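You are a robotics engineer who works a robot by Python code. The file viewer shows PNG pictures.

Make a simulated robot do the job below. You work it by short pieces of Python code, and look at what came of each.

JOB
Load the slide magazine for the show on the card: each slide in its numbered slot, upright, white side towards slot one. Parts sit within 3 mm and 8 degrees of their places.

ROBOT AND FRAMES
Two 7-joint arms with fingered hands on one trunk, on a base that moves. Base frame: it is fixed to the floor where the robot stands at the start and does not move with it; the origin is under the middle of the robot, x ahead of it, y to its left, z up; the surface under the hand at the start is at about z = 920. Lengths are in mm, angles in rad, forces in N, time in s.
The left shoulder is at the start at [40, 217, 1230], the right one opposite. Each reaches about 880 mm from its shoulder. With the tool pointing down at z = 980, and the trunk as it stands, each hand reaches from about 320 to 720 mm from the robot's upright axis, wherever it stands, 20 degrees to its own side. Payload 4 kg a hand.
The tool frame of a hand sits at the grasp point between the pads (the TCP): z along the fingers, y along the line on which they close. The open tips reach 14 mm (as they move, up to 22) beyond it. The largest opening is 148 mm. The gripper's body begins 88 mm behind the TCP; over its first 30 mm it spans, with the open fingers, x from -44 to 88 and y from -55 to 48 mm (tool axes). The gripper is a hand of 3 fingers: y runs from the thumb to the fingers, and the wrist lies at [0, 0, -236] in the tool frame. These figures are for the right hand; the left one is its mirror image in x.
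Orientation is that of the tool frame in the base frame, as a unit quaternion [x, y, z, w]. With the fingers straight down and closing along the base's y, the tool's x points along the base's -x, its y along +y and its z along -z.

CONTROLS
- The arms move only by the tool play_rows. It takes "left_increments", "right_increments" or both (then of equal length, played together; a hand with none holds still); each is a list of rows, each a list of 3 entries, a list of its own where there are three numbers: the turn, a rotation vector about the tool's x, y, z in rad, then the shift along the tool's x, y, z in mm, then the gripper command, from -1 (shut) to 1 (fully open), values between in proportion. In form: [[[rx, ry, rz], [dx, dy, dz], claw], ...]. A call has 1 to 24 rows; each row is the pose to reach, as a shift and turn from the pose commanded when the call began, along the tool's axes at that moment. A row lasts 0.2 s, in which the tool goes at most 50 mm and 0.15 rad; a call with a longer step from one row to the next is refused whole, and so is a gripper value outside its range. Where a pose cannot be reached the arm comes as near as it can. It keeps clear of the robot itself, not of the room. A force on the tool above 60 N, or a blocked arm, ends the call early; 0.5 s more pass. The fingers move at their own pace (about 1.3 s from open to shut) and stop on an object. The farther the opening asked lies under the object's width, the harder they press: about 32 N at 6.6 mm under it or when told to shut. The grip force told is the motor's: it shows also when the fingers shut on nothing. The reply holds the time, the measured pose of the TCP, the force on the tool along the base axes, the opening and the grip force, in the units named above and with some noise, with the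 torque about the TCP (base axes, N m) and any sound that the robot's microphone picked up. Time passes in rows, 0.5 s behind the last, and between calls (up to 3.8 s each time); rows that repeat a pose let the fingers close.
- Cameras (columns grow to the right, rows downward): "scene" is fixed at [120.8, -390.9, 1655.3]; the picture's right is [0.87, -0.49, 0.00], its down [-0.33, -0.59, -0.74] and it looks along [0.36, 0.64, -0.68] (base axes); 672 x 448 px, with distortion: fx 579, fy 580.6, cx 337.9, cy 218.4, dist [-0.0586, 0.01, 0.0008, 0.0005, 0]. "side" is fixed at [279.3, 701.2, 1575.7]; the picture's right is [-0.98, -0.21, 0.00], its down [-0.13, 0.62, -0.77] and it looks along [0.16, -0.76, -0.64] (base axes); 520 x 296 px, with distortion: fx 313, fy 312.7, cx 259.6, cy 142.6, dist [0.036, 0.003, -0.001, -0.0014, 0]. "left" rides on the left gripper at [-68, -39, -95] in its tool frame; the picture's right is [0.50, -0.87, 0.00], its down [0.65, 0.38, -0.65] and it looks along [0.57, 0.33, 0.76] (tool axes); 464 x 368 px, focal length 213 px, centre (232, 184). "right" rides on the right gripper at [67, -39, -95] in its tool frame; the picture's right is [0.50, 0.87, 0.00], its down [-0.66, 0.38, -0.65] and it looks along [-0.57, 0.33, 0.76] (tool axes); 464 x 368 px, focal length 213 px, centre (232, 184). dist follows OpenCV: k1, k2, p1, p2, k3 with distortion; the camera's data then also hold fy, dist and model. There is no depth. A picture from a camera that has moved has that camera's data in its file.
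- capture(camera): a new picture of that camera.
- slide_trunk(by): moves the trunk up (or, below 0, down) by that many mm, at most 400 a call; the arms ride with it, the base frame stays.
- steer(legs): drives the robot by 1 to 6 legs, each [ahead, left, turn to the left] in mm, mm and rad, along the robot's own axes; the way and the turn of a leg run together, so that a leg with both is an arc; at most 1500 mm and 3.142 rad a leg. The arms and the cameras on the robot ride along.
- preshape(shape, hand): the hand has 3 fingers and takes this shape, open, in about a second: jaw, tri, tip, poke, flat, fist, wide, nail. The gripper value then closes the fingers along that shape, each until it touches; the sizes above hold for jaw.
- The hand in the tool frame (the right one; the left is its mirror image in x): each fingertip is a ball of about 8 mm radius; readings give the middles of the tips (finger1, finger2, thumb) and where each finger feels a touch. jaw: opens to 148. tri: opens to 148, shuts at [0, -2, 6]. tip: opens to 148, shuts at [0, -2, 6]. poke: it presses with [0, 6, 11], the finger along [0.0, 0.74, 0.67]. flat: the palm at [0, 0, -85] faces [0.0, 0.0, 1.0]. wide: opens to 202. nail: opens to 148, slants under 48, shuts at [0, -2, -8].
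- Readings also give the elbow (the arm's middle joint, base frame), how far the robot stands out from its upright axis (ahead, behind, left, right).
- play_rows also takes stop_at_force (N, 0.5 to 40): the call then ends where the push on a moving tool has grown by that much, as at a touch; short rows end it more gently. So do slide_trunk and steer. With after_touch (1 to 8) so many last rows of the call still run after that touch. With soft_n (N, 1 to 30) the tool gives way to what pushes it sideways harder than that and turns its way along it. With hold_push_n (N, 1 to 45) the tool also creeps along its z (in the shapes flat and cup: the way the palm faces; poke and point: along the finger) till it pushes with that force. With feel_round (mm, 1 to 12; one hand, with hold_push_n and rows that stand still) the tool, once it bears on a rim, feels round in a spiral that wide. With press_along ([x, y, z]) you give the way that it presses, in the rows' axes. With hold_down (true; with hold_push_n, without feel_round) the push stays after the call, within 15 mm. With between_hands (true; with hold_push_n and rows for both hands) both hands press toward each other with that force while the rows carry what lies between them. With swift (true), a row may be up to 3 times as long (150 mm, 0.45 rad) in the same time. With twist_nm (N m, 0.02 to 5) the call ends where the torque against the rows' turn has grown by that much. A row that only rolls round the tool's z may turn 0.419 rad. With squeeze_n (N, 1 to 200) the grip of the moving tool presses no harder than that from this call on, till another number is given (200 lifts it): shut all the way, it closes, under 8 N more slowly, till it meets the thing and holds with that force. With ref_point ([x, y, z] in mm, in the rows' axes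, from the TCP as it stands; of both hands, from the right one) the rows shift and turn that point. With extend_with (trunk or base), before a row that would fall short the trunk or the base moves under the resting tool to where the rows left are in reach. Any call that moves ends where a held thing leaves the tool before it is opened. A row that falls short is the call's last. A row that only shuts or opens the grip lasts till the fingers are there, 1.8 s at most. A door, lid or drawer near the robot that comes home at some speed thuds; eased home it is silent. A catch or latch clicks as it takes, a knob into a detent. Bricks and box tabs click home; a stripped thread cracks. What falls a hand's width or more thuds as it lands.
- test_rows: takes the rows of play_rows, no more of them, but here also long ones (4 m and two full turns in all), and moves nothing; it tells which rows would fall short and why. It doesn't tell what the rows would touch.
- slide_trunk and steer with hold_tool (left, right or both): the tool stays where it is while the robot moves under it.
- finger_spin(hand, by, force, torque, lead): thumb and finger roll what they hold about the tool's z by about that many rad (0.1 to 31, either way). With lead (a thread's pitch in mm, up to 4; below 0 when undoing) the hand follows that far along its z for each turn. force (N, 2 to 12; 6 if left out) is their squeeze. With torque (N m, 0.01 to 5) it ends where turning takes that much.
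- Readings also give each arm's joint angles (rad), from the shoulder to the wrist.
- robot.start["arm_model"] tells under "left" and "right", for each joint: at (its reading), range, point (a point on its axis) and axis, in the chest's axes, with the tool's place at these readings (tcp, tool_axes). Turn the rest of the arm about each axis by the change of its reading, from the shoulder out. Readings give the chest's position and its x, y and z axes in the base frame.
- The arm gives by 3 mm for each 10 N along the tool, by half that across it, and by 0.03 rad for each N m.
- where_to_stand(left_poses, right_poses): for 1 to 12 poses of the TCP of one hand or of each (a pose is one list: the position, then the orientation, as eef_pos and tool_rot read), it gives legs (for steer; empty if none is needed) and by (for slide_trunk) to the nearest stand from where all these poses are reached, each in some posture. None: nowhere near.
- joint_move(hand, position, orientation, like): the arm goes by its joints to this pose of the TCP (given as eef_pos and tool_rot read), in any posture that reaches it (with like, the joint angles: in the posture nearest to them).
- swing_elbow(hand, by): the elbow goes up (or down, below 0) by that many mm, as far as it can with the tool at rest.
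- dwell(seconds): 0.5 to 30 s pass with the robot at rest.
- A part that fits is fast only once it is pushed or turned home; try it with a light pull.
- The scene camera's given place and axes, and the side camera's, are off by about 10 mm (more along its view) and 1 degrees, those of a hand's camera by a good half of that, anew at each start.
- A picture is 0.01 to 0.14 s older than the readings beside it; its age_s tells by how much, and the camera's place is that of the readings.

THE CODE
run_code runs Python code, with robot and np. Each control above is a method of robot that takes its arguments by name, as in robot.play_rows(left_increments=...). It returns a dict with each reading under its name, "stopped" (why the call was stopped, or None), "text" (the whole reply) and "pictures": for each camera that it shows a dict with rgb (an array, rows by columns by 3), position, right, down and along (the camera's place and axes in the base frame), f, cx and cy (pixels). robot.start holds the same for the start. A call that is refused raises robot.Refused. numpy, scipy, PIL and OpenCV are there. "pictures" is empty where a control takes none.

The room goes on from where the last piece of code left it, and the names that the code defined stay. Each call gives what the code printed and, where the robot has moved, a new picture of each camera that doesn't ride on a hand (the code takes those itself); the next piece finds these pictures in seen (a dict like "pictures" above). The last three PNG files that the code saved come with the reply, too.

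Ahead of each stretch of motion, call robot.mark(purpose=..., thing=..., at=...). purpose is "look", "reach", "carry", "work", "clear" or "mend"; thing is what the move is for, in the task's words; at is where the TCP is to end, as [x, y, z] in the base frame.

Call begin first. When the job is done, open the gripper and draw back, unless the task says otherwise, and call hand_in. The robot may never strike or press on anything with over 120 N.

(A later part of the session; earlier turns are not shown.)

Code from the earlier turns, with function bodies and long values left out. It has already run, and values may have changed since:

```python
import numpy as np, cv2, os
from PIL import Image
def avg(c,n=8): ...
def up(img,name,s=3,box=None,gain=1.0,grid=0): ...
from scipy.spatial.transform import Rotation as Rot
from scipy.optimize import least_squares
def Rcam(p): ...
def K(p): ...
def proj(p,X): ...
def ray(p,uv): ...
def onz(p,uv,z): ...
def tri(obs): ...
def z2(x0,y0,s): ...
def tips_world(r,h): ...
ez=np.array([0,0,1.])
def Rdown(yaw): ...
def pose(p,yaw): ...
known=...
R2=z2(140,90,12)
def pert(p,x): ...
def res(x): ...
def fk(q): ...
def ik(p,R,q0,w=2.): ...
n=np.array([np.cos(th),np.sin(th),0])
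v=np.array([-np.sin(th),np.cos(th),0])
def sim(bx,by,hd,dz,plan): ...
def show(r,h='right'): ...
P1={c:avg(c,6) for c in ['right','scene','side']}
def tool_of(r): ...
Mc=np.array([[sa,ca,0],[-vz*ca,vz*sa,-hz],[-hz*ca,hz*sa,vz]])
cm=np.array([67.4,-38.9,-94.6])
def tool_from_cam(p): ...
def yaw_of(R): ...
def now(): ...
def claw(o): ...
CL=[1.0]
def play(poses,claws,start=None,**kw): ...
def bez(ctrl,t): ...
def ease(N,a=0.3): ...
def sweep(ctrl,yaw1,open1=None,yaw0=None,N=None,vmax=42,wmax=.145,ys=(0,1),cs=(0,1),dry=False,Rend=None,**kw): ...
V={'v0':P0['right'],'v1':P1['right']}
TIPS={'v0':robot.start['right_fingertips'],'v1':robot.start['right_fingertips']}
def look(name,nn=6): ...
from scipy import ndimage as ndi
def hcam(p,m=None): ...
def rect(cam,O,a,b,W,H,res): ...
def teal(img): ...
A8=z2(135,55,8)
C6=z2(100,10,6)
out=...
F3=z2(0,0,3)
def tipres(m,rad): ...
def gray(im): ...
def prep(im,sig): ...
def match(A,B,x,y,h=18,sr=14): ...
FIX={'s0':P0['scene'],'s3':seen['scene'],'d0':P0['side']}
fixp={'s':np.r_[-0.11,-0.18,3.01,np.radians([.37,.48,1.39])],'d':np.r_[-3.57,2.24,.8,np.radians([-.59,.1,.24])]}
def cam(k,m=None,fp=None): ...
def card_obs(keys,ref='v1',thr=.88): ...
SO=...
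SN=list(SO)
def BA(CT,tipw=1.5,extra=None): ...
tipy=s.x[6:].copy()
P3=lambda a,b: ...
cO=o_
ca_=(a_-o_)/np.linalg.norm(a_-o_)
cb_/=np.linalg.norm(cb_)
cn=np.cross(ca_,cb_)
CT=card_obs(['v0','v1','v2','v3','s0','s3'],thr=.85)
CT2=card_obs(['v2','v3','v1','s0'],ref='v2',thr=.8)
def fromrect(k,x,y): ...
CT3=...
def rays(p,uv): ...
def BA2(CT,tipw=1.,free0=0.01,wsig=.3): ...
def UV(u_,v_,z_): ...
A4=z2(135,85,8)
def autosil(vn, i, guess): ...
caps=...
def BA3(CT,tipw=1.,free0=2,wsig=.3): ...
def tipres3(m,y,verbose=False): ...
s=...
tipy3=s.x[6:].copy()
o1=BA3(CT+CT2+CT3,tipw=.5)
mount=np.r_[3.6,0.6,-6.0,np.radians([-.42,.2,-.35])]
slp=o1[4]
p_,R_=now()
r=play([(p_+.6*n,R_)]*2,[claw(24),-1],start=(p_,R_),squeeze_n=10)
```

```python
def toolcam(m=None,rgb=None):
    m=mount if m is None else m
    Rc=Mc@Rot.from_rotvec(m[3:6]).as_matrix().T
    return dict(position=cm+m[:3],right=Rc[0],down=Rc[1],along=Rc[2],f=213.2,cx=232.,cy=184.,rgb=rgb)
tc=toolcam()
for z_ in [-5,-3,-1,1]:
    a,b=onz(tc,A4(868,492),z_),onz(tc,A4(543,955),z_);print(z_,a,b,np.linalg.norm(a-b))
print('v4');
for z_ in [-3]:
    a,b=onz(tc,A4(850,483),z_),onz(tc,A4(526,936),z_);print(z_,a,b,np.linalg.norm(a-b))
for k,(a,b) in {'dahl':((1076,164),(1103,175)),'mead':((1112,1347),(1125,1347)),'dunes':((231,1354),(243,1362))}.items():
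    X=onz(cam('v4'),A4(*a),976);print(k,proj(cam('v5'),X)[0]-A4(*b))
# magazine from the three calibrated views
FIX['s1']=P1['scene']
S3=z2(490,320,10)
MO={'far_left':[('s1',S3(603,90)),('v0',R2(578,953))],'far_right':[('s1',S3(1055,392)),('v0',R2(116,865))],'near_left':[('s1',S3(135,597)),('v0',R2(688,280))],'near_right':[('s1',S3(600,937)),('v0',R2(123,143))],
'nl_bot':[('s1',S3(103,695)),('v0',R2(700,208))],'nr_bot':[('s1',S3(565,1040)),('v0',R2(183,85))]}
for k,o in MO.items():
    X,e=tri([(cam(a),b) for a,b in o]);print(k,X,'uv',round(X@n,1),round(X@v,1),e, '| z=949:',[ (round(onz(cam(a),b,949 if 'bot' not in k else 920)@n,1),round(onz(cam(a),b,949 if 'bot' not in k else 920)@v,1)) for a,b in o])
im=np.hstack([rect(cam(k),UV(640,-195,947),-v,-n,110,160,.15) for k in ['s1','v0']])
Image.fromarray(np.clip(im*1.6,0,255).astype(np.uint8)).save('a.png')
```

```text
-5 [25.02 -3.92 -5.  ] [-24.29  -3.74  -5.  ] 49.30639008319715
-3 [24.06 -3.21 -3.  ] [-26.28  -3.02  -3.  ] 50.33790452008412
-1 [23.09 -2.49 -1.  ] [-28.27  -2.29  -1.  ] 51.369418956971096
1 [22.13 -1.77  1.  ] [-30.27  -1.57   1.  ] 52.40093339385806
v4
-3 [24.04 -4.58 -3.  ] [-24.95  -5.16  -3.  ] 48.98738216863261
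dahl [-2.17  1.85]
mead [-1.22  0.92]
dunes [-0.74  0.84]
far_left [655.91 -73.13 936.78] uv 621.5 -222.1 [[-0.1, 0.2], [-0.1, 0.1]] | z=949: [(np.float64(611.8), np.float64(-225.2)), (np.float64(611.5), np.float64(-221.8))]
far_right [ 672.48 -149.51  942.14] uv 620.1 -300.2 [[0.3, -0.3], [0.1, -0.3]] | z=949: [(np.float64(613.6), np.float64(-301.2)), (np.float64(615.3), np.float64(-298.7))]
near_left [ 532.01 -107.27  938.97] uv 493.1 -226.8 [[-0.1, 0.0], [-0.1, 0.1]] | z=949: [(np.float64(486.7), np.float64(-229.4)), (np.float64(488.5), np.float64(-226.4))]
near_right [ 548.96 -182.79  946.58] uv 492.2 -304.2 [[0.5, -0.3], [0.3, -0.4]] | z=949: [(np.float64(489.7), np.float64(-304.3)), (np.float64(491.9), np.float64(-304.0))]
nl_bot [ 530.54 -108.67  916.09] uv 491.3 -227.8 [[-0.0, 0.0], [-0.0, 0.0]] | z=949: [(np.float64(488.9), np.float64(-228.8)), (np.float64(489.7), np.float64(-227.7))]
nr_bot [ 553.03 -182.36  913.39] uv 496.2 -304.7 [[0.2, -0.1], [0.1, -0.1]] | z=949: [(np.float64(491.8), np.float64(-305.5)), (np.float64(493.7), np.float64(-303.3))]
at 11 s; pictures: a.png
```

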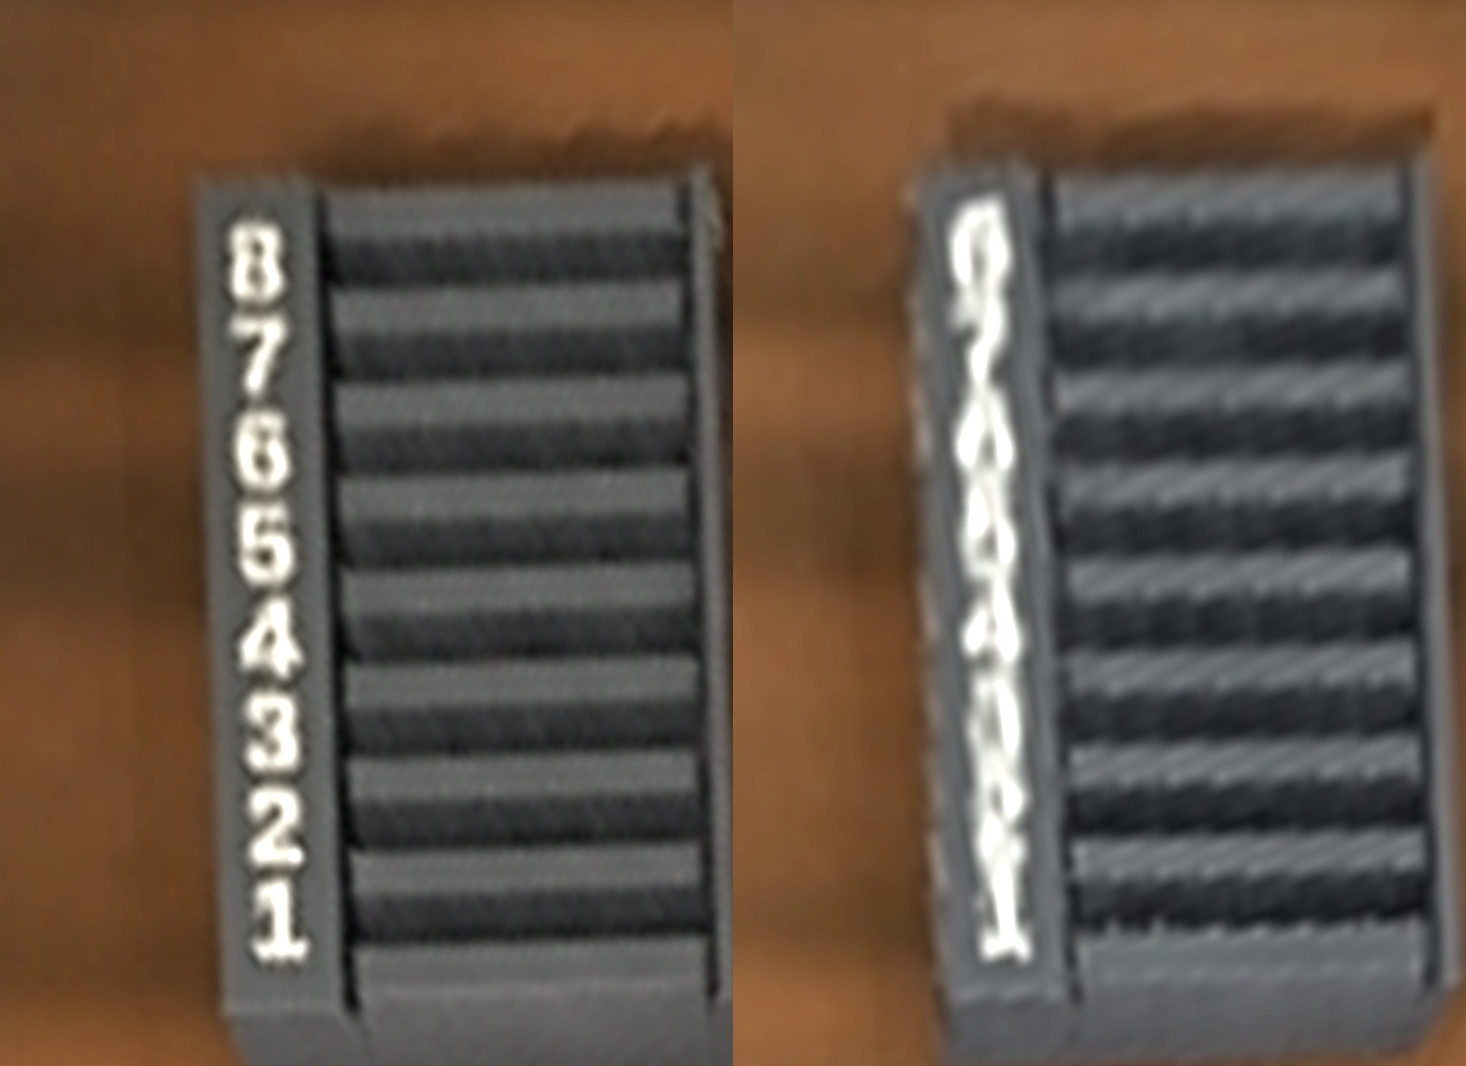

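```python
def polyline(Pts,rad):
    Pts=[np.array(p,float) for p in Pts];o=[Pts[0]]
    for i in range(1,len(Pts)-1):
        a,b,c=Pts[i-1:i+2];r_in,r_out=rad[i-1] if np.ndim(rad[i-1]) else (rad[i-1],rad[i-1])
        A=b+(a-b)*min(1,r_in/np.linalg.norm(a-b));B=b+(c-b)*min(1,r_out/np.linalg.norm(c-b))
        o+=[bez([A,b,B],t) for t in np.linspace(0,1,25)]
    o.append(Pts[-1]);return np.array(o)
def route(pts_,rad,yaw1,yaw0=None,open1=None,vmax=42,wmax=.145,ys=(0,1),cs=(0,1),dry=False,start=None,pre=None,ea=.3,N=None,**kw):
    p0,R0=start if start is not None else now();y0=yaw_of(R0);ref=yaw1 if yaw0 is None else yaw0;y0=ref+(y0-ref+np.pi)%(2*np.pi)-np.pi
    B=polyline([p0]+list(pts_),rad);sl=np.r_[0,np.cumsum(np.linalg.norm(np.diff(B,axis=0),axis=1))]
    c0=CL[0] if not pre else pre[-1];c1=c0 if open1 is None else claw(open1);E0=Rot.from_matrix(Rdown(y0).T@R0).as_rotvec()
    npre=len(pre) if pre else 0
    for NN in ([N] if N else range(2,25-npre)):
        s=ease(NN,ea);ps=np.array([[np.interp(a*sl[-1],sl,B[:,k]) for k in range(3)] for a in s])
        f=np.clip((s-ys[0])/(ys[1]-ys[0]),0,1);yw=y0+(yaw1-y0)*f
        if np.linalg.norm(np.diff(np.r_[[p0],ps],axis=0),axis=1).max()<=vmax and np.abs(np.diff(np.r_[y0,yw])).max()<=wmax: break
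    cl=list(c0+(c1-c0)*np.clip((s-cs[0])/(cs[1]-cs[0]),0,1))
    poses=[(p,Rdown(y)@Rot.from_rotvec(E0*(1-a)).as_matrix()) for p,y,a in zip(ps,yw,f)]
    if pre: poses=[(p0,R0)]*npre+poses;cl=list(pre)+cl
    if dry:
        print(NN,np.c_[ps@n,ps@v,ps[:,2],np.degrees(yw),cl[npre:]])
        rows=[[Rot.from_matrix(R0.T@R).as_rotvec().tolist(),(R0.T@(p-p0)).tolist(),float(c)] for (p,R),c in zip(poses,cl)]
        print(robot.test_rows(right_increments=rows)['text']);return
    return play(poses,cl,start=(p0,R0),**kw)
YM=np.radians(15.2)+np.pi
p_,R_=now();tgt=UV(502-3.2,-275.5,1010)
args=([p_+[0,0,78],tgt+[0,0,40],tgt],[(35,70),(120,35)],YM)
route(*args,ys=(.15,.9),dry=True)
robot.mark(purpose='carry',thing='slide Orchard to slot 1',at=UV(499,-275.5,975).tolist())
r=route(*args,ys=(.15,.9));print(r.get('right_touch'))
look('m1');up(V['m1']['rgb'],'r.png',6,(120,10,350,260),1.5,10)
```

```text
17 [[ 566.43  175.96  982.07  193.19   -1.  ]
 [ 566.43  175.96  998.99  193.19   -1.  ]
 [ 566.29  175.   1023.84  193.19   -1.  ]
 [ 562.84  151.99 1045.16  193.21   -1.  ]
 [ 556.87  112.15 1050.94  193.41   -1.  ]
 [ 550.82   71.75 1050.89  193.62   -1.  ]
 [ 544.77   31.35 1050.79  193.82   -1.  ]
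 [ 538.72   -9.06 1050.69  194.03   -1.  ]
 [ 532.66  -49.46 1050.58  194.23   -1.  ]
 [ 526.61  -89.86 1050.48  194.43   -1.  ]
 [ 520.56 -130.27 1050.37  194.64   -1.  ]
 [ 514.5  -170.67 1050.13  194.84   -1.  ]
 [ 508.46 -210.99 1047.73  195.05   -1.  ]
 [ 503.66 -243.05 1042.09  195.2    -1.  ]
 [ 500.28 -265.59 1032.32  195.2    -1.  ]
 [ 498.87 -275.06 1018.87  195.2    -1.  ]
 [ 498.8  -275.5  1010.    195.2    -1.  ]]
every row is in reach
right fingertips at the last pose, as now bent (base frame): [[547.0, -160.0, 1003.0], [544.0, -146.0, 1003.0], [560.0, -149.0, 1002.0]]
stopped None | t 15.3 | pos [550.0, -153.1, 1009.6] rot [0.796, -0.606, 0.002, -0.004] F [1.3, 0.7, -0.4] M [0.0, 0.0, 0.01] open 4.5 grip 9.7
  tips [[5.7, 4.1, 5.0], [-6.0, 4.1, 4.8], [-0.4, -10.4, 4.6]] q [1.901, 1.192, -1.955, 1.735, -2.014, 1.765, -0.159] elbow [306.9, -300.9, 1269.5]
[None, None, [0.1, -4.9, 4.5]]
m1 tool [ 551.28 -153.6  1009.77] yaw -164.62 z-axis [   8.02    5.6  -999.95]
at 15 s; pictures: scene, side, r.png
```

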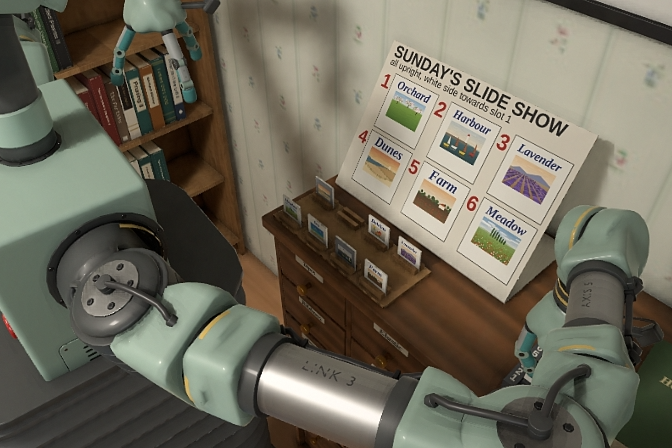

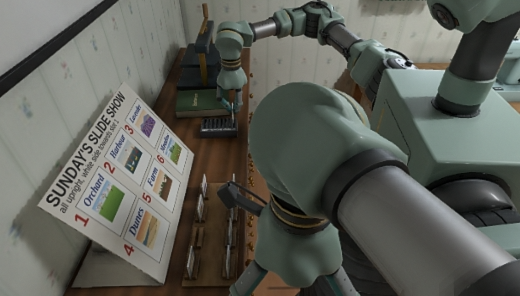

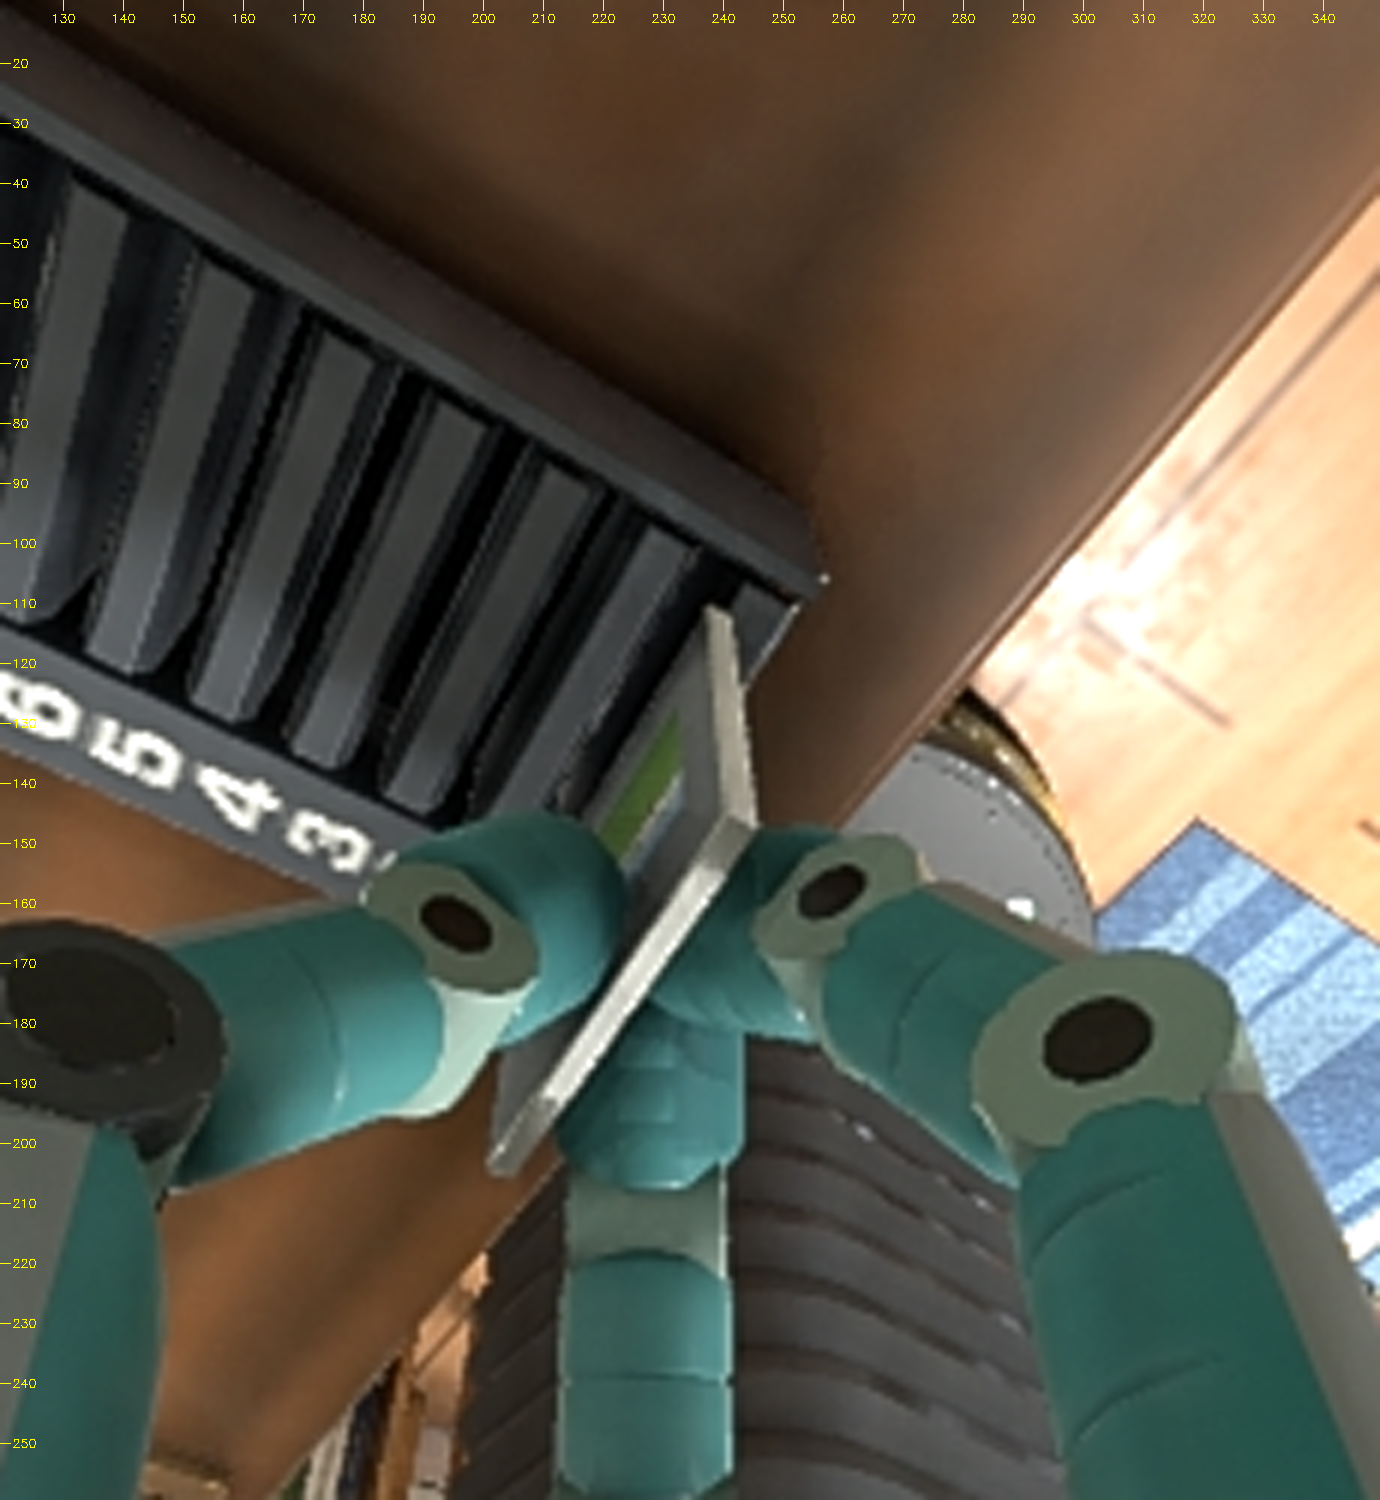

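```python
def upg(img,name,s,box,gamma=.6,grid=10):
    up((255*(img/255.)**gamma).astype(np.uint8),name,s,box,1.0,grid)
V['m1']=dict(V['m1']);V['m1']['rgb']=avg('right',16)['rgb']
upg(V['m1']['rgb'],'a.png',6,(20,0,270,175),.55)
upg(V['m1']['rgb'],'b.png',12,(165,70,270,175),.55)
im=rect(cam('m1'),UV(640,-205,946),-v,-n,110,160,.12)
Image.fromarray((255*(im/255.)**.55).astype(np.uint8)).save('c.png')
```

```text
at 15 s; pictures: a.png, b.png, c.png
```

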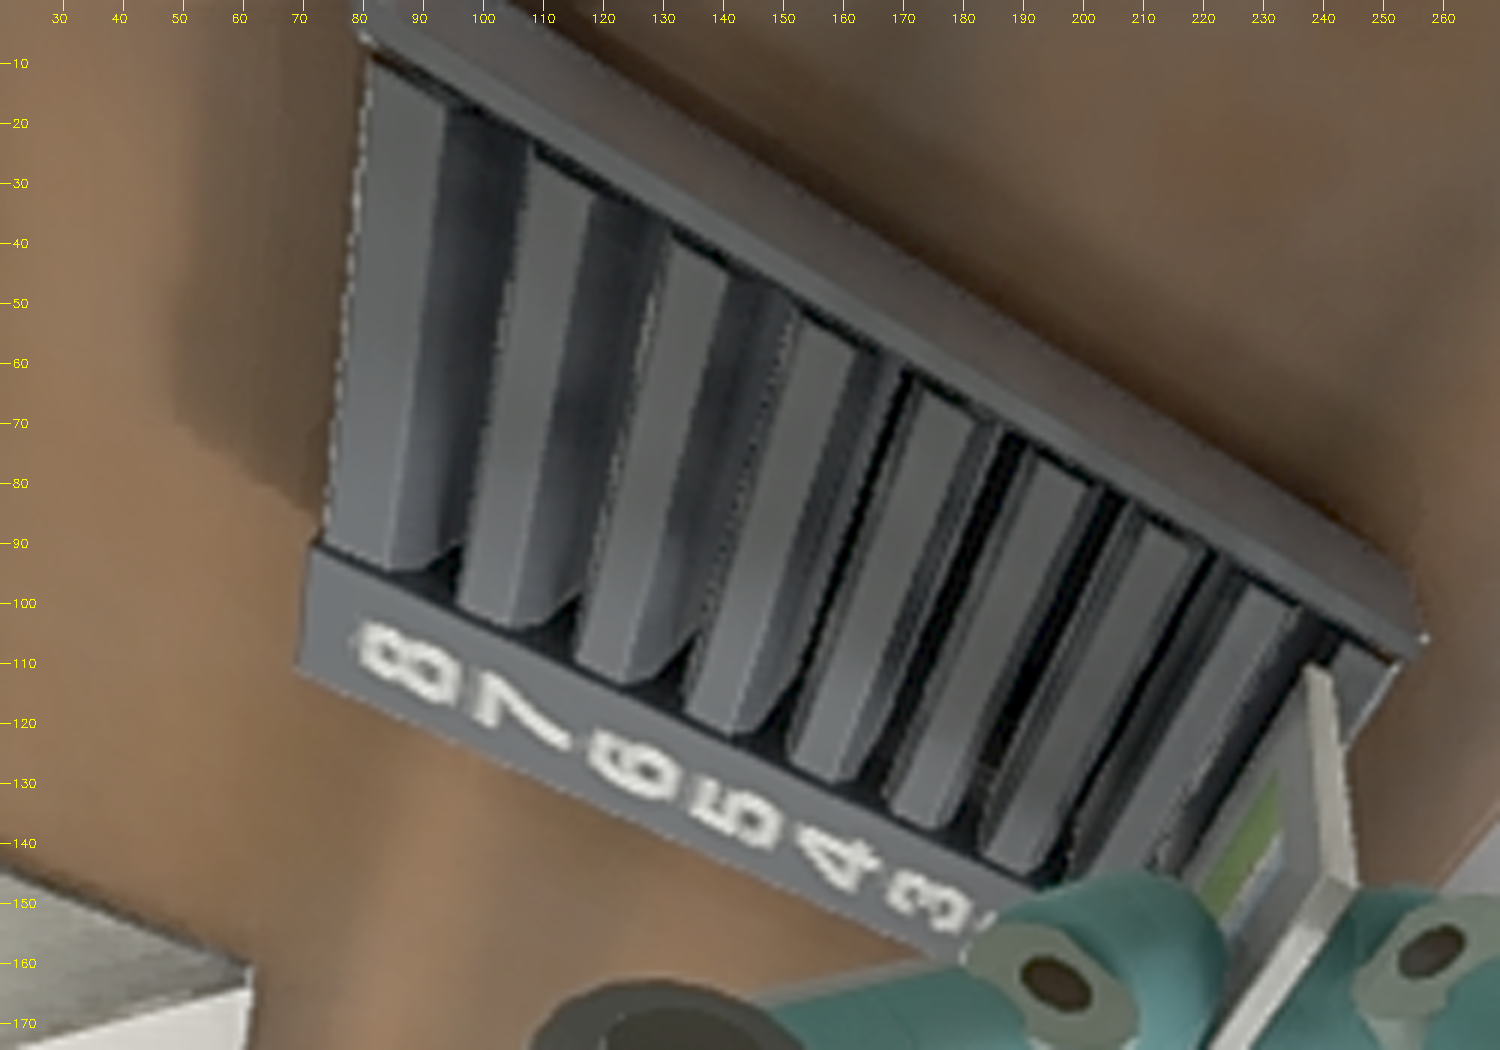

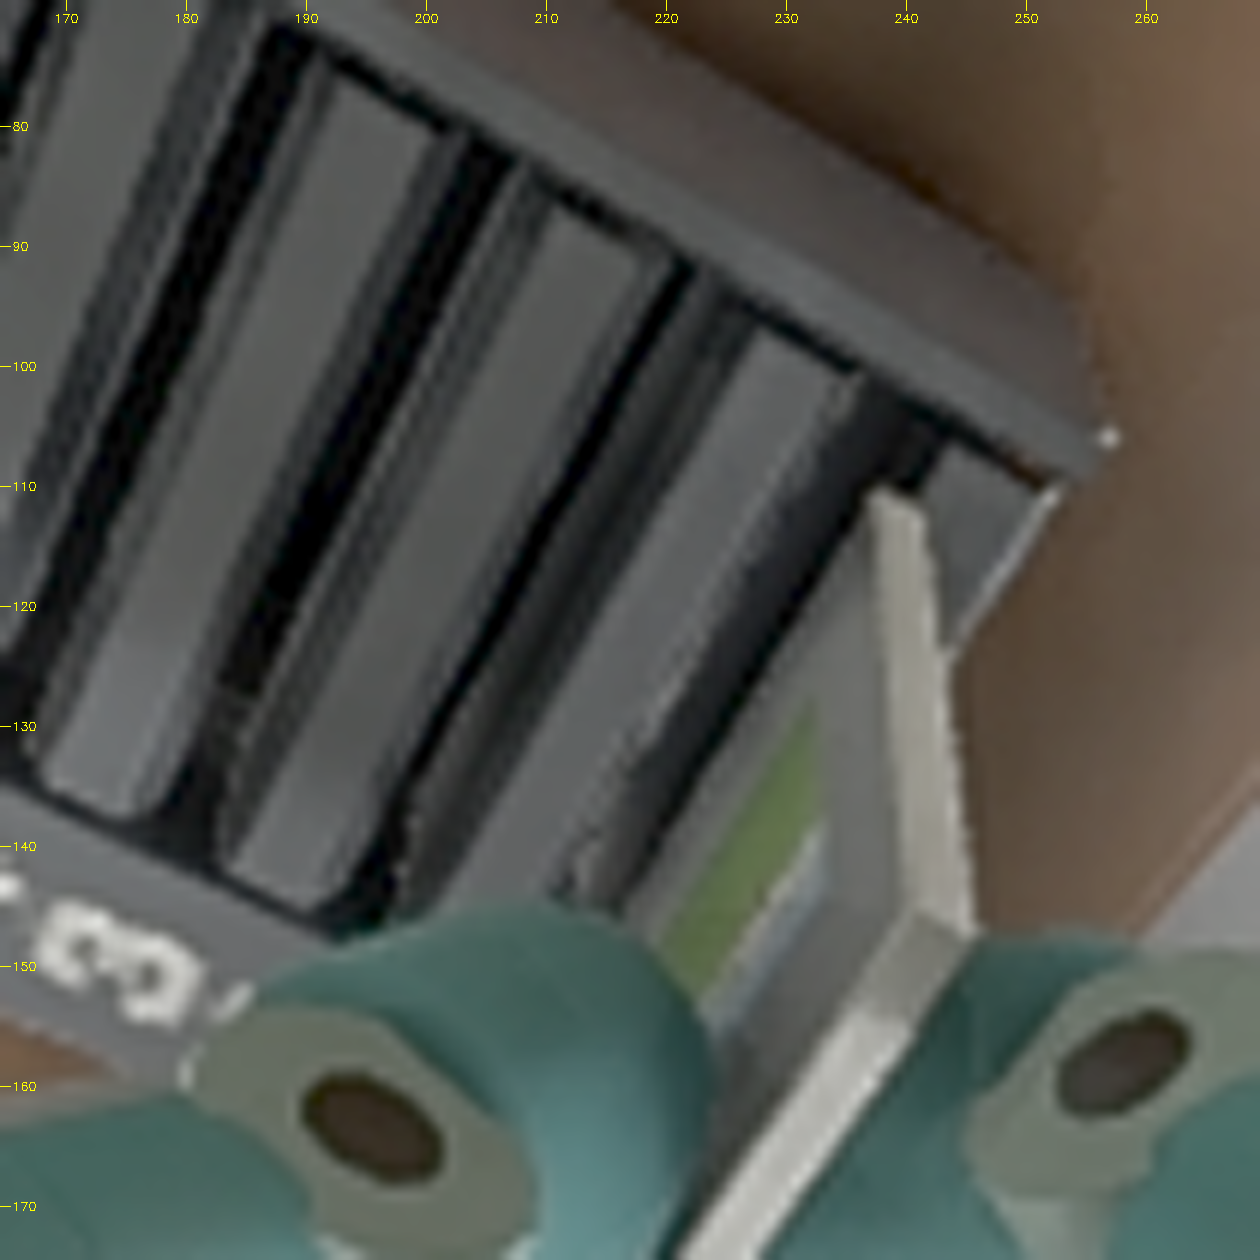

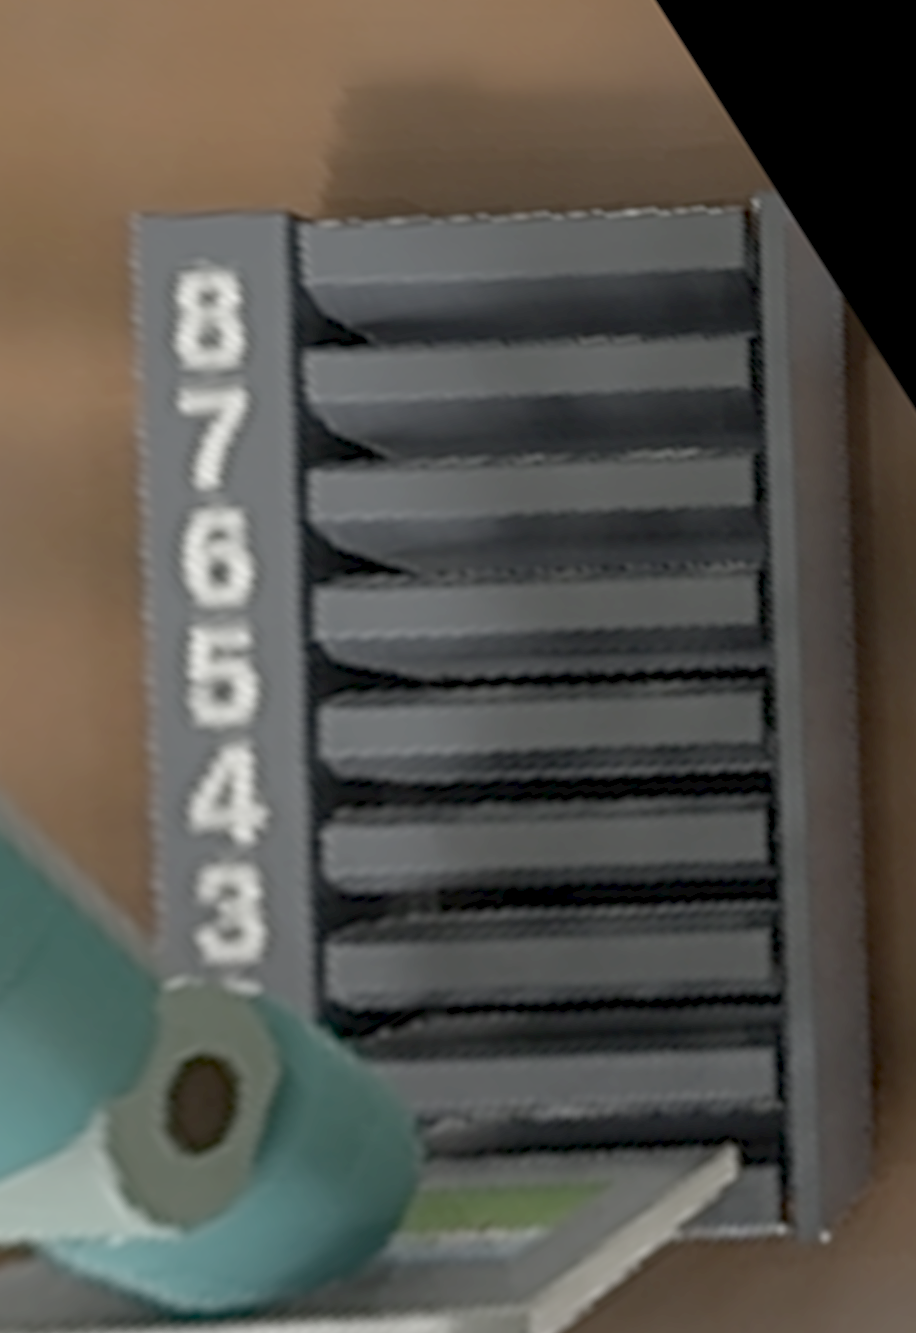

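```python
def lum(im): return (im.astype(float).mean(2)/255.)**.6*255
def tealmask(im):
    f=cv2.GaussianBlur(im.astype(np.float32),(0,0),1);return cv2.dilate((((f[...,1]+f[...,2])/2-f[...,0])>0.16*(f.mean(2)+25)).astype(np.uint8),np.ones((5,5)))>0
def find_edges(img,c,segs,T,sr,mask=None,mode='lum',ming=3,step=2.):
    # segs: (A,B,pol) in object frame; pol>0: brighter to the side of the normal
    res=[];off=np.arange(-sr-1,sr+1.01,.25);F=lum(img) if mode=='lum' else (img/255.)**.6*255
    for si,(A,B,side) in enumerate(segs):
        A=np.array(A,float);B=np.array(B,float);a,b=proj(c,T(np.array([A,B])));Ln=np.linalg.norm(b-a);t=(b-a)/Ln;nr=np.array([-t[1],t[0]])
        if side is not None and (proj(c,T(((A+B)/2+np.array(side))[None]))[0]-proj(c,T(((A+B)/2)[None]))[0])@nr<0: nr=-nr
        for s_ in np.arange(1.5,Ln-1,step)/Ln:
            p=a+(b-a)*s_
            if not(4<p[0]<459 and 4<p[1]<363): continue
            if mask is not None and mask[int(round(p[1])),int(round(p[0]))]: continue
            Q=p+off[:,None,None]*nr+np.array([-1,0,1.])[None,:,None]*t
            if mode=='lum': pr=ndi.map_coordinates(F,[Q[...,1],Q[...,0]],order=1,mode='nearest').mean(1)[:,None]
            else: pr=np.stack([ndi.map_coordinates(F[...,k],[Q[...,1],Q[...,0]],order=1,mode='nearest').mean(1) for k in range(3)],1)
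            g=ndi.gaussian_filter1d(pr,2,axis=0,order=1)*4
            g=g.mean(1) if side is not None else np.sqrt((g**2).mean(1))
            g2=g[4:-4];j=g2.argmax()
            if g2[j]<ming or j==0 or j==len(g2)-1: continue
            j+=4;d=off[j]+.25*.5*(g[j-1]-g[j+1])/(g[j-1]-2*g[j]+g[j+1]-1e-9)
            res.append((si,*(p+d*nr)))
    return np.array(res)
def edge_res(c,segs,T,E):
    AB=proj(c,T(np.array([s_[k] for s_ in segs for k in(0,1)],float))).reshape(-1,2,2);i=E[:,0].astype(int)
    a=AB[i,0];t=AB[i,1]-a;t/=np.linalg.norm(t,axis=1)[:,None];d=E[:,1:]-a;return d[:,0]*t[:,1]-d[:,1]*t[:,0]
def draw(img,c,items,box,s=6,name='a.png',gamma=.55):
    a=(255*(img[box[1]:box[3],box[0]:box[2]]/255.)**gamma).astype(np.uint8);b=cv2.resize(a,None,fx=s,fy=s,interpolation=cv2.INTER_CUBIC)
    f=lambda p:tuple(int(round(x*16)) for x in ((p[0]-box[0]+.5)*s-.5,(p[1]-box[1]+.5)*s-.5))
    for segs,T,E,col in items:
        for sg in segs:
            u_=proj(c,T(np.array([sg[0],sg[1]],float)));cv2.line(b,f(u_[0]),f(u_[1]),col,1,cv2.LINE_AA,4)
        if E is not None:
            for e in E: cv2.circle(b,f(e[1:]),24,(255,255,0),-1,cv2.LINE_AA,4)
    Image.fromarray(b).save(name)
# everything in the tool frame. slide frame: origin mid of top face, axes as tool (z down)
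SW,SH,ST=50.,50.,3.2
def slide_segs(t=None,W=None):
    t=ST if t is None else t;w=(SW if W is None else W)/2;h=t/2
    return [((w,-h,0),(-w,-h,0),None),((w,h,0),(-w,h,0),None),((w,-h,1),(w,-h,SH-1),None),((w,h,1),(w,h,SH-1),None),((w,-h,SH),(2,-h,SH),None),((-w,-h,1),(-w,-h,14),None),
            ((-w,-h,0),(-w,h,0),None),((w,-h,SH),(w,h,SH),None),((w,-h,0),(w,h,0),None)]
def Tof(x): 
    R=Rot.from_rotvec(x[3:6]).as_matrix();return lambda X:X@R.T+x[:3]
def fit_slide(img,x0,freeT=False,srs=(2.5,1.5,1.25)):
    tc=toolcam();x=np.r_[x0[:6],ST];mk=tealmask(img)
    for sr in srs:
        E=find_edges(img,tc,slide_segs(x[6]),Tof(x),sr,mk,mode='rgb',step=1.5)
        s=least_squares(lambda y:np.r_[edge_res(tc,slide_segs(y[6]),Tof(y),E)/.3,(y[6]-ST)/(1 if freeT else .02),y[3:6]/.1,(y[1]+3.2)/1.],x,loss='soft_l1');x=s.x
    sg=np.sqrt(np.diag(np.linalg.inv(s.jac.T@s.jac)))
    print('slide top',x[:3],'rot deg',np.degrees(x[3:6]),'t',round(x[6],2),'bottom',Tof(x)(np.array([[0,0,SH]]))[0],'n',len(E),'rms',round(np.sqrt(np.mean(s.fun[:len(E)]**2))*.3,2),'+-',sg[:3],np.degrees(sg[3:6]))
    return x,E
# magazine frame: origin slot 1 centre on divider tops, X to slot 8, Y left, Z up
PITCH=14.;MG=dict(hw=3.1,hl=26.3,yl=-46.5,zw=1.5)
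def mag_segs(g,ks=range(0,9)):
    S_=[]
    for k in ks:
        xc=PITCH*(k-.5);hw=g['hw'];hl=g['hl']
        if k>0: S_.append(((xc-hw,-hl+1,0),(xc-hw,hl-1,0),(1,0,0)))
        if k<8: S_.append(((xc+hw,-hl+1,0),(xc+hw,hl-1,0),(-1,0,0)))
        S_.append(((xc-hw,-hl,0),(xc+hw,-hl,0),(0,1,0)));S_.append(((xc-hw,hl,0),(xc+hw,hl,0),(0,-1,0)))
    return S_
def magT(x,Rt):
    # x: origin in tool frame, yaw in world, two tilts
    R=Rt.T@Rot.from_euler('z',x[3]).as_matrix()@Rot.from_rotvec([x[4],x[5],0]).as_matrix();return (lambda X:X@R.T+x[:3]),R
def occl(img,xs):
    mk=tealmask(img).astype(np.uint8)
    mk=cv2.morphologyEx(mk,cv2.MORPH_CLOSE,np.ones((15,15)));mk[150:,:]=1
    if xs is not None:
        c8=np.array([[a*25,b*1.6,c_*50] for a in(-1,1) for b in(-1,1) for c_ in(0,1)],float);h=cv2.convexHull(proj(toolcam(),Tof(xs)(c8)).round().astype(np.int32))
        m2=np.zeros_like(mk);cv2.fillConvexPoly(m2,h,1);mk|=cv2.dilate(m2,np.ones((5,5)))
    return mk>0
def fit_mag(p,Ow,yaw,xs=None,freeg=False,srs=(3,1.5,1.25),ks=range(0,9),extra_mask=None):
    img=p['rgb'];pt,Rt=tool_from_cam(p);tc=toolcam();x=np.r_[Rt.T@(Ow-pt),yaw,0,0,MG['hw'],MG['hl']];mk=occl(img,xs)
    if extra_mask is not None: mk|=extra_mask
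    G=lambda y:dict(hw=y[6],hl=y[7])
    for sr in srs:
        E=find_edges(img,tc,mag_segs(G(x),ks),magT(x,Rt)[0],sr,mk,ming=2.5)
        s=least_squares(lambda y:np.r_[edge_res(tc,mag_segs(G(y),ks),magT(y,Rt)[0],E)/.35,y[4:6]/.003,(y[6]-MG['hw'])/(1 if freeg else .05),(y[7]-MG['hl'])/(1 if freeg else .02)],x,loss='soft_l1',x_scale='jac');x=s.x
    Ow=pt+Rt@x[:3]
    print('mag in tool',x[:3],'yaw',round(np.degrees(x[3]),2),'tilt',np.degrees(x[4:6]),'g',x[6:],'world uvz',np.array([Ow@n,Ow@v,Ow[2]]),'n',len(E),'rms',round(np.sqrt(np.mean(s.fun[:len(E)]**2))*.35,2))
    return x,E,Rt,Ow
xs,Es=fit_slide(V['m1']['rgb'],np.r_[-.5,-3.3,-3.5,0,0,0],True)
c=cam('m1');Xr=UV(640-1139*.12,-205-555*.12,946);Ow=c['position']+(Xr-c['position'])*.986
xm,Em,Rt,Ow=fit_mag(V['m1'],Ow,np.radians(15.3),xs,True)
draw(V['m1']['rgb'],toolcam(),[(slide_segs(xs[6]),Tof(xs),Es,(255,0,0)),(mag_segs(dict(hw=xm[6],hl=xm[7])),magT(xm,Rt)[0],Em,(0,255,0))],(60,0,270,215),7)
```

```text
slide top [-1.49 -2.65 -3.28] rot deg [-0.58 -1.44 -0.17] t 3.53 bottom [-2.75 -2.14 46.71] n 118 rms 0.33 +- [0.29 0.19 0.52] [0.11 0.21 0.14]
mag in tool [-1.62 -2.21 57.  ] yaw 16.02 tilt [0.38 1.94] g [ 3.23 25.76] world uvz [ 503.83 -274.4   952.79] n 441 rms 0.44
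at 15 s; pictures: a.png
```

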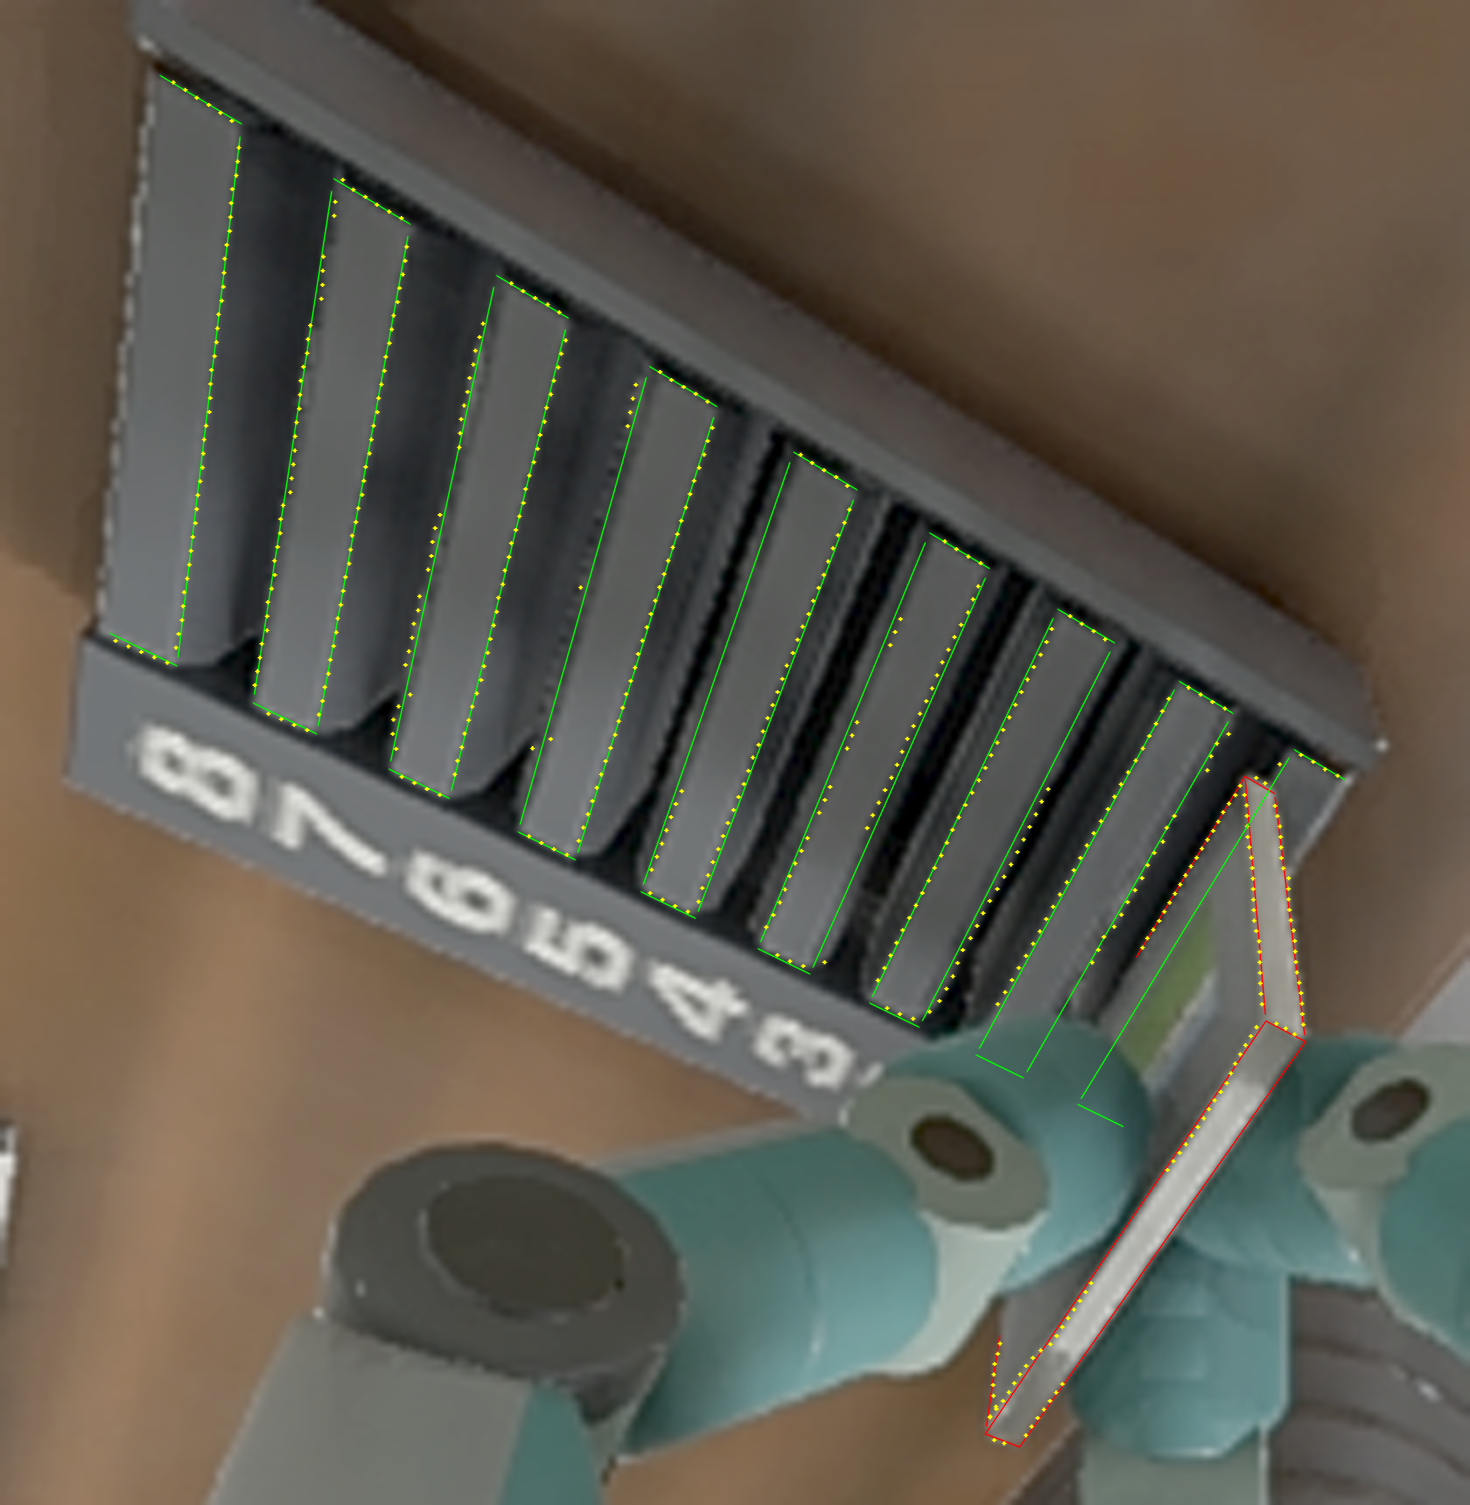

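```python
def mag_segs(g,ks=range(0,9)):
    S_=[]
    for k in ks:
        xc=PITCH*(k-.5);hw=g['hw'];hl=g['hl']
        if k in g.get('near',range(3,9)): S_.append(((xc-hw,-hl+1,0),(xc-hw,hl-1,0),(1,0,0)))
        if k in g.get('far',range(0,4)): S_.append(((xc+hw,-hl+1,0),(xc+hw,hl-1,0),(-1,0,0)))
        S_.append(((xc-hw,-hl,0),(xc+hw,-hl,0),(0,1,0)));S_.append(((xc-hw,hl,0),(xc+hw,hl,0),(0,-1,0)))
    return S_
def fit_mag(p,Ow,yaw,xs=None,freeg=False,srs=(3,1.5,1.25),ks=range(0,9),extra_mask=None,ts=.001,sel={}):
    img=p['rgb'];pt,Rt=tool_from_cam(p);tc=toolcam();x=np.r_[Rt.T@(Ow-pt),yaw,0,0,MG['hw'],MG['hl']];mk=occl(img,xs)
    if extra_mask is not None: mk|=extra_mask
    G=lambda y:dict(hw=y[6],hl=y[7],**sel)
    for sr in srs:
        E=find_edges(img,tc,mag_segs(G(x),ks),magT(x,Rt)[0],sr,mk,ming=2.)
        s=least_squares(lambda y:np.r_[np.arcsinh(edge_res(tc,mag_segs(G(y),ks),magT(y,Rt)[0],E)/.35),y[4:6]/ts,(y[6]-MG['hw'])/(1 if freeg else .03),(y[7]-MG['hl'])/(1 if freeg else .02)],x,x_scale='jac');x=s.x
    Ow=pt+Rt@x[:3]
    print('mag in tool',x[:3],'yaw',round(np.degrees(x[3]),2),'tilt',np.degrees(x[4:6]),'g',x[6:],'world uvz',np.array([Ow@n,Ow@v,Ow[2]]),'n',len(E),'rms',round(np.sqrt(np.mean(s.fun[:len(E)]**2))*.35,2))
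    return x,E,Rt,Ow
c=cam('m1');Ow0=c['position']+(Xr-c['position'])*.986
for ts in [.02,.001,.0002]:
    xm,Em,Rt,Ow=fit_mag(V['m1'],Ow0,np.radians(15.3),xs,True,ts=ts)
print('up in tool',Rt[2], 'tool yaw',np.degrees(yaw_of(Rt))+180)
# slide with free height and rotation about y held
tc=toolcam()
for ry in [0,-.5,-1.]:
  def sg2(y):
    w=25;h=y[6]/2;H=y[7]
    return [((w,-h,0),(-w,-h,0),None),((w,h,0),(-w,h,0),None),((w,-h,1),(w,-h,H-1),None),((w,h,1),(w,h,H-1),None),((w,-h,H),(2,-h,H),None),((-w,-h,1),(-w,-h,14),None),((-w,-h,0),(-w,h,0),None),((w,-h,H),(w,h,H),None),((w,-h,0),(w,h,0),None)]
  s=least_squares(lambda y:np.r_[np.arcsinh(edge_res(tc,sg2(y),Tof(y),Es)/.3),(y[4]-np.radians(ry))/.0002],np.r_[xs,50],x_scale='jac');y=s.x
  print(ry,y[:3],np.degrees(y[3:6]),y[6:],'bottom',Tof(y)(np.array([[0,0,y[7]]]))[0],s.cost,np.bincount(Es[:,0].astype(int)))
draw(V['m1']['rgb'],toolcam(),[(mag_segs(dict(hw=xm[6],hl=xm[7])),magT(xm,Rt)[0],Em,(0,255,0))],(60,0,270,160),7)
upg(V['m1']['rgb'],'b.png',12,(185,100,265,215),.7)
```

```text
mag in tool [-3.53 -2.2  61.78] yaw 15.44 tilt [-0.91  0.  ] g [ 2.79 26.42] world uvz [ 503.78 -272.47  948.02] n 341 rms 0.11
mag in tool [-3.35 -2.19 61.7 ] yaw 15.52 tilt [-0.03  0.02] g [ 2.79 26.21] world uvz [ 503.78 -272.65  948.1 ] n 341 rms 0.13
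mag in tool [-3.35 -2.19 61.72] yaw 15.52 tilt [-0.  0.] g [ 2.79 26.21] world uvz [ 503.78 -272.65  948.08] n 341 rms 0.13
up in tool [-0.   -0.01 -1.  ] tool yaw 15.378948924591299
0 [-0.26 -3.29 -5.09] [ 0.64  0.   -0.74] [ 3.4  44.68] bottom [-0.27 -3.79 39.58] 42.19954157324088 [34  7 21 22 19  8  2  2  3]
-0.5 [-0.66 -3.07 -4.49] [ 0.26 -0.5  -0.54] [ 3.45 46.23] bottom [-1.07 -3.28 41.74] 42.78420699726892 [34  7 21 22 19  8  2  2  3]
-1.0 [-1.06 -2.86 -3.9 ] [-0.12 -1.   -0.35] [ 3.49 47.88] bottom [-1.89 -2.76 43.97] 43.43216075166772 [34  7 21 22 19  8  2  2  3]
at 15 s; pictures: a.png, b.png
```

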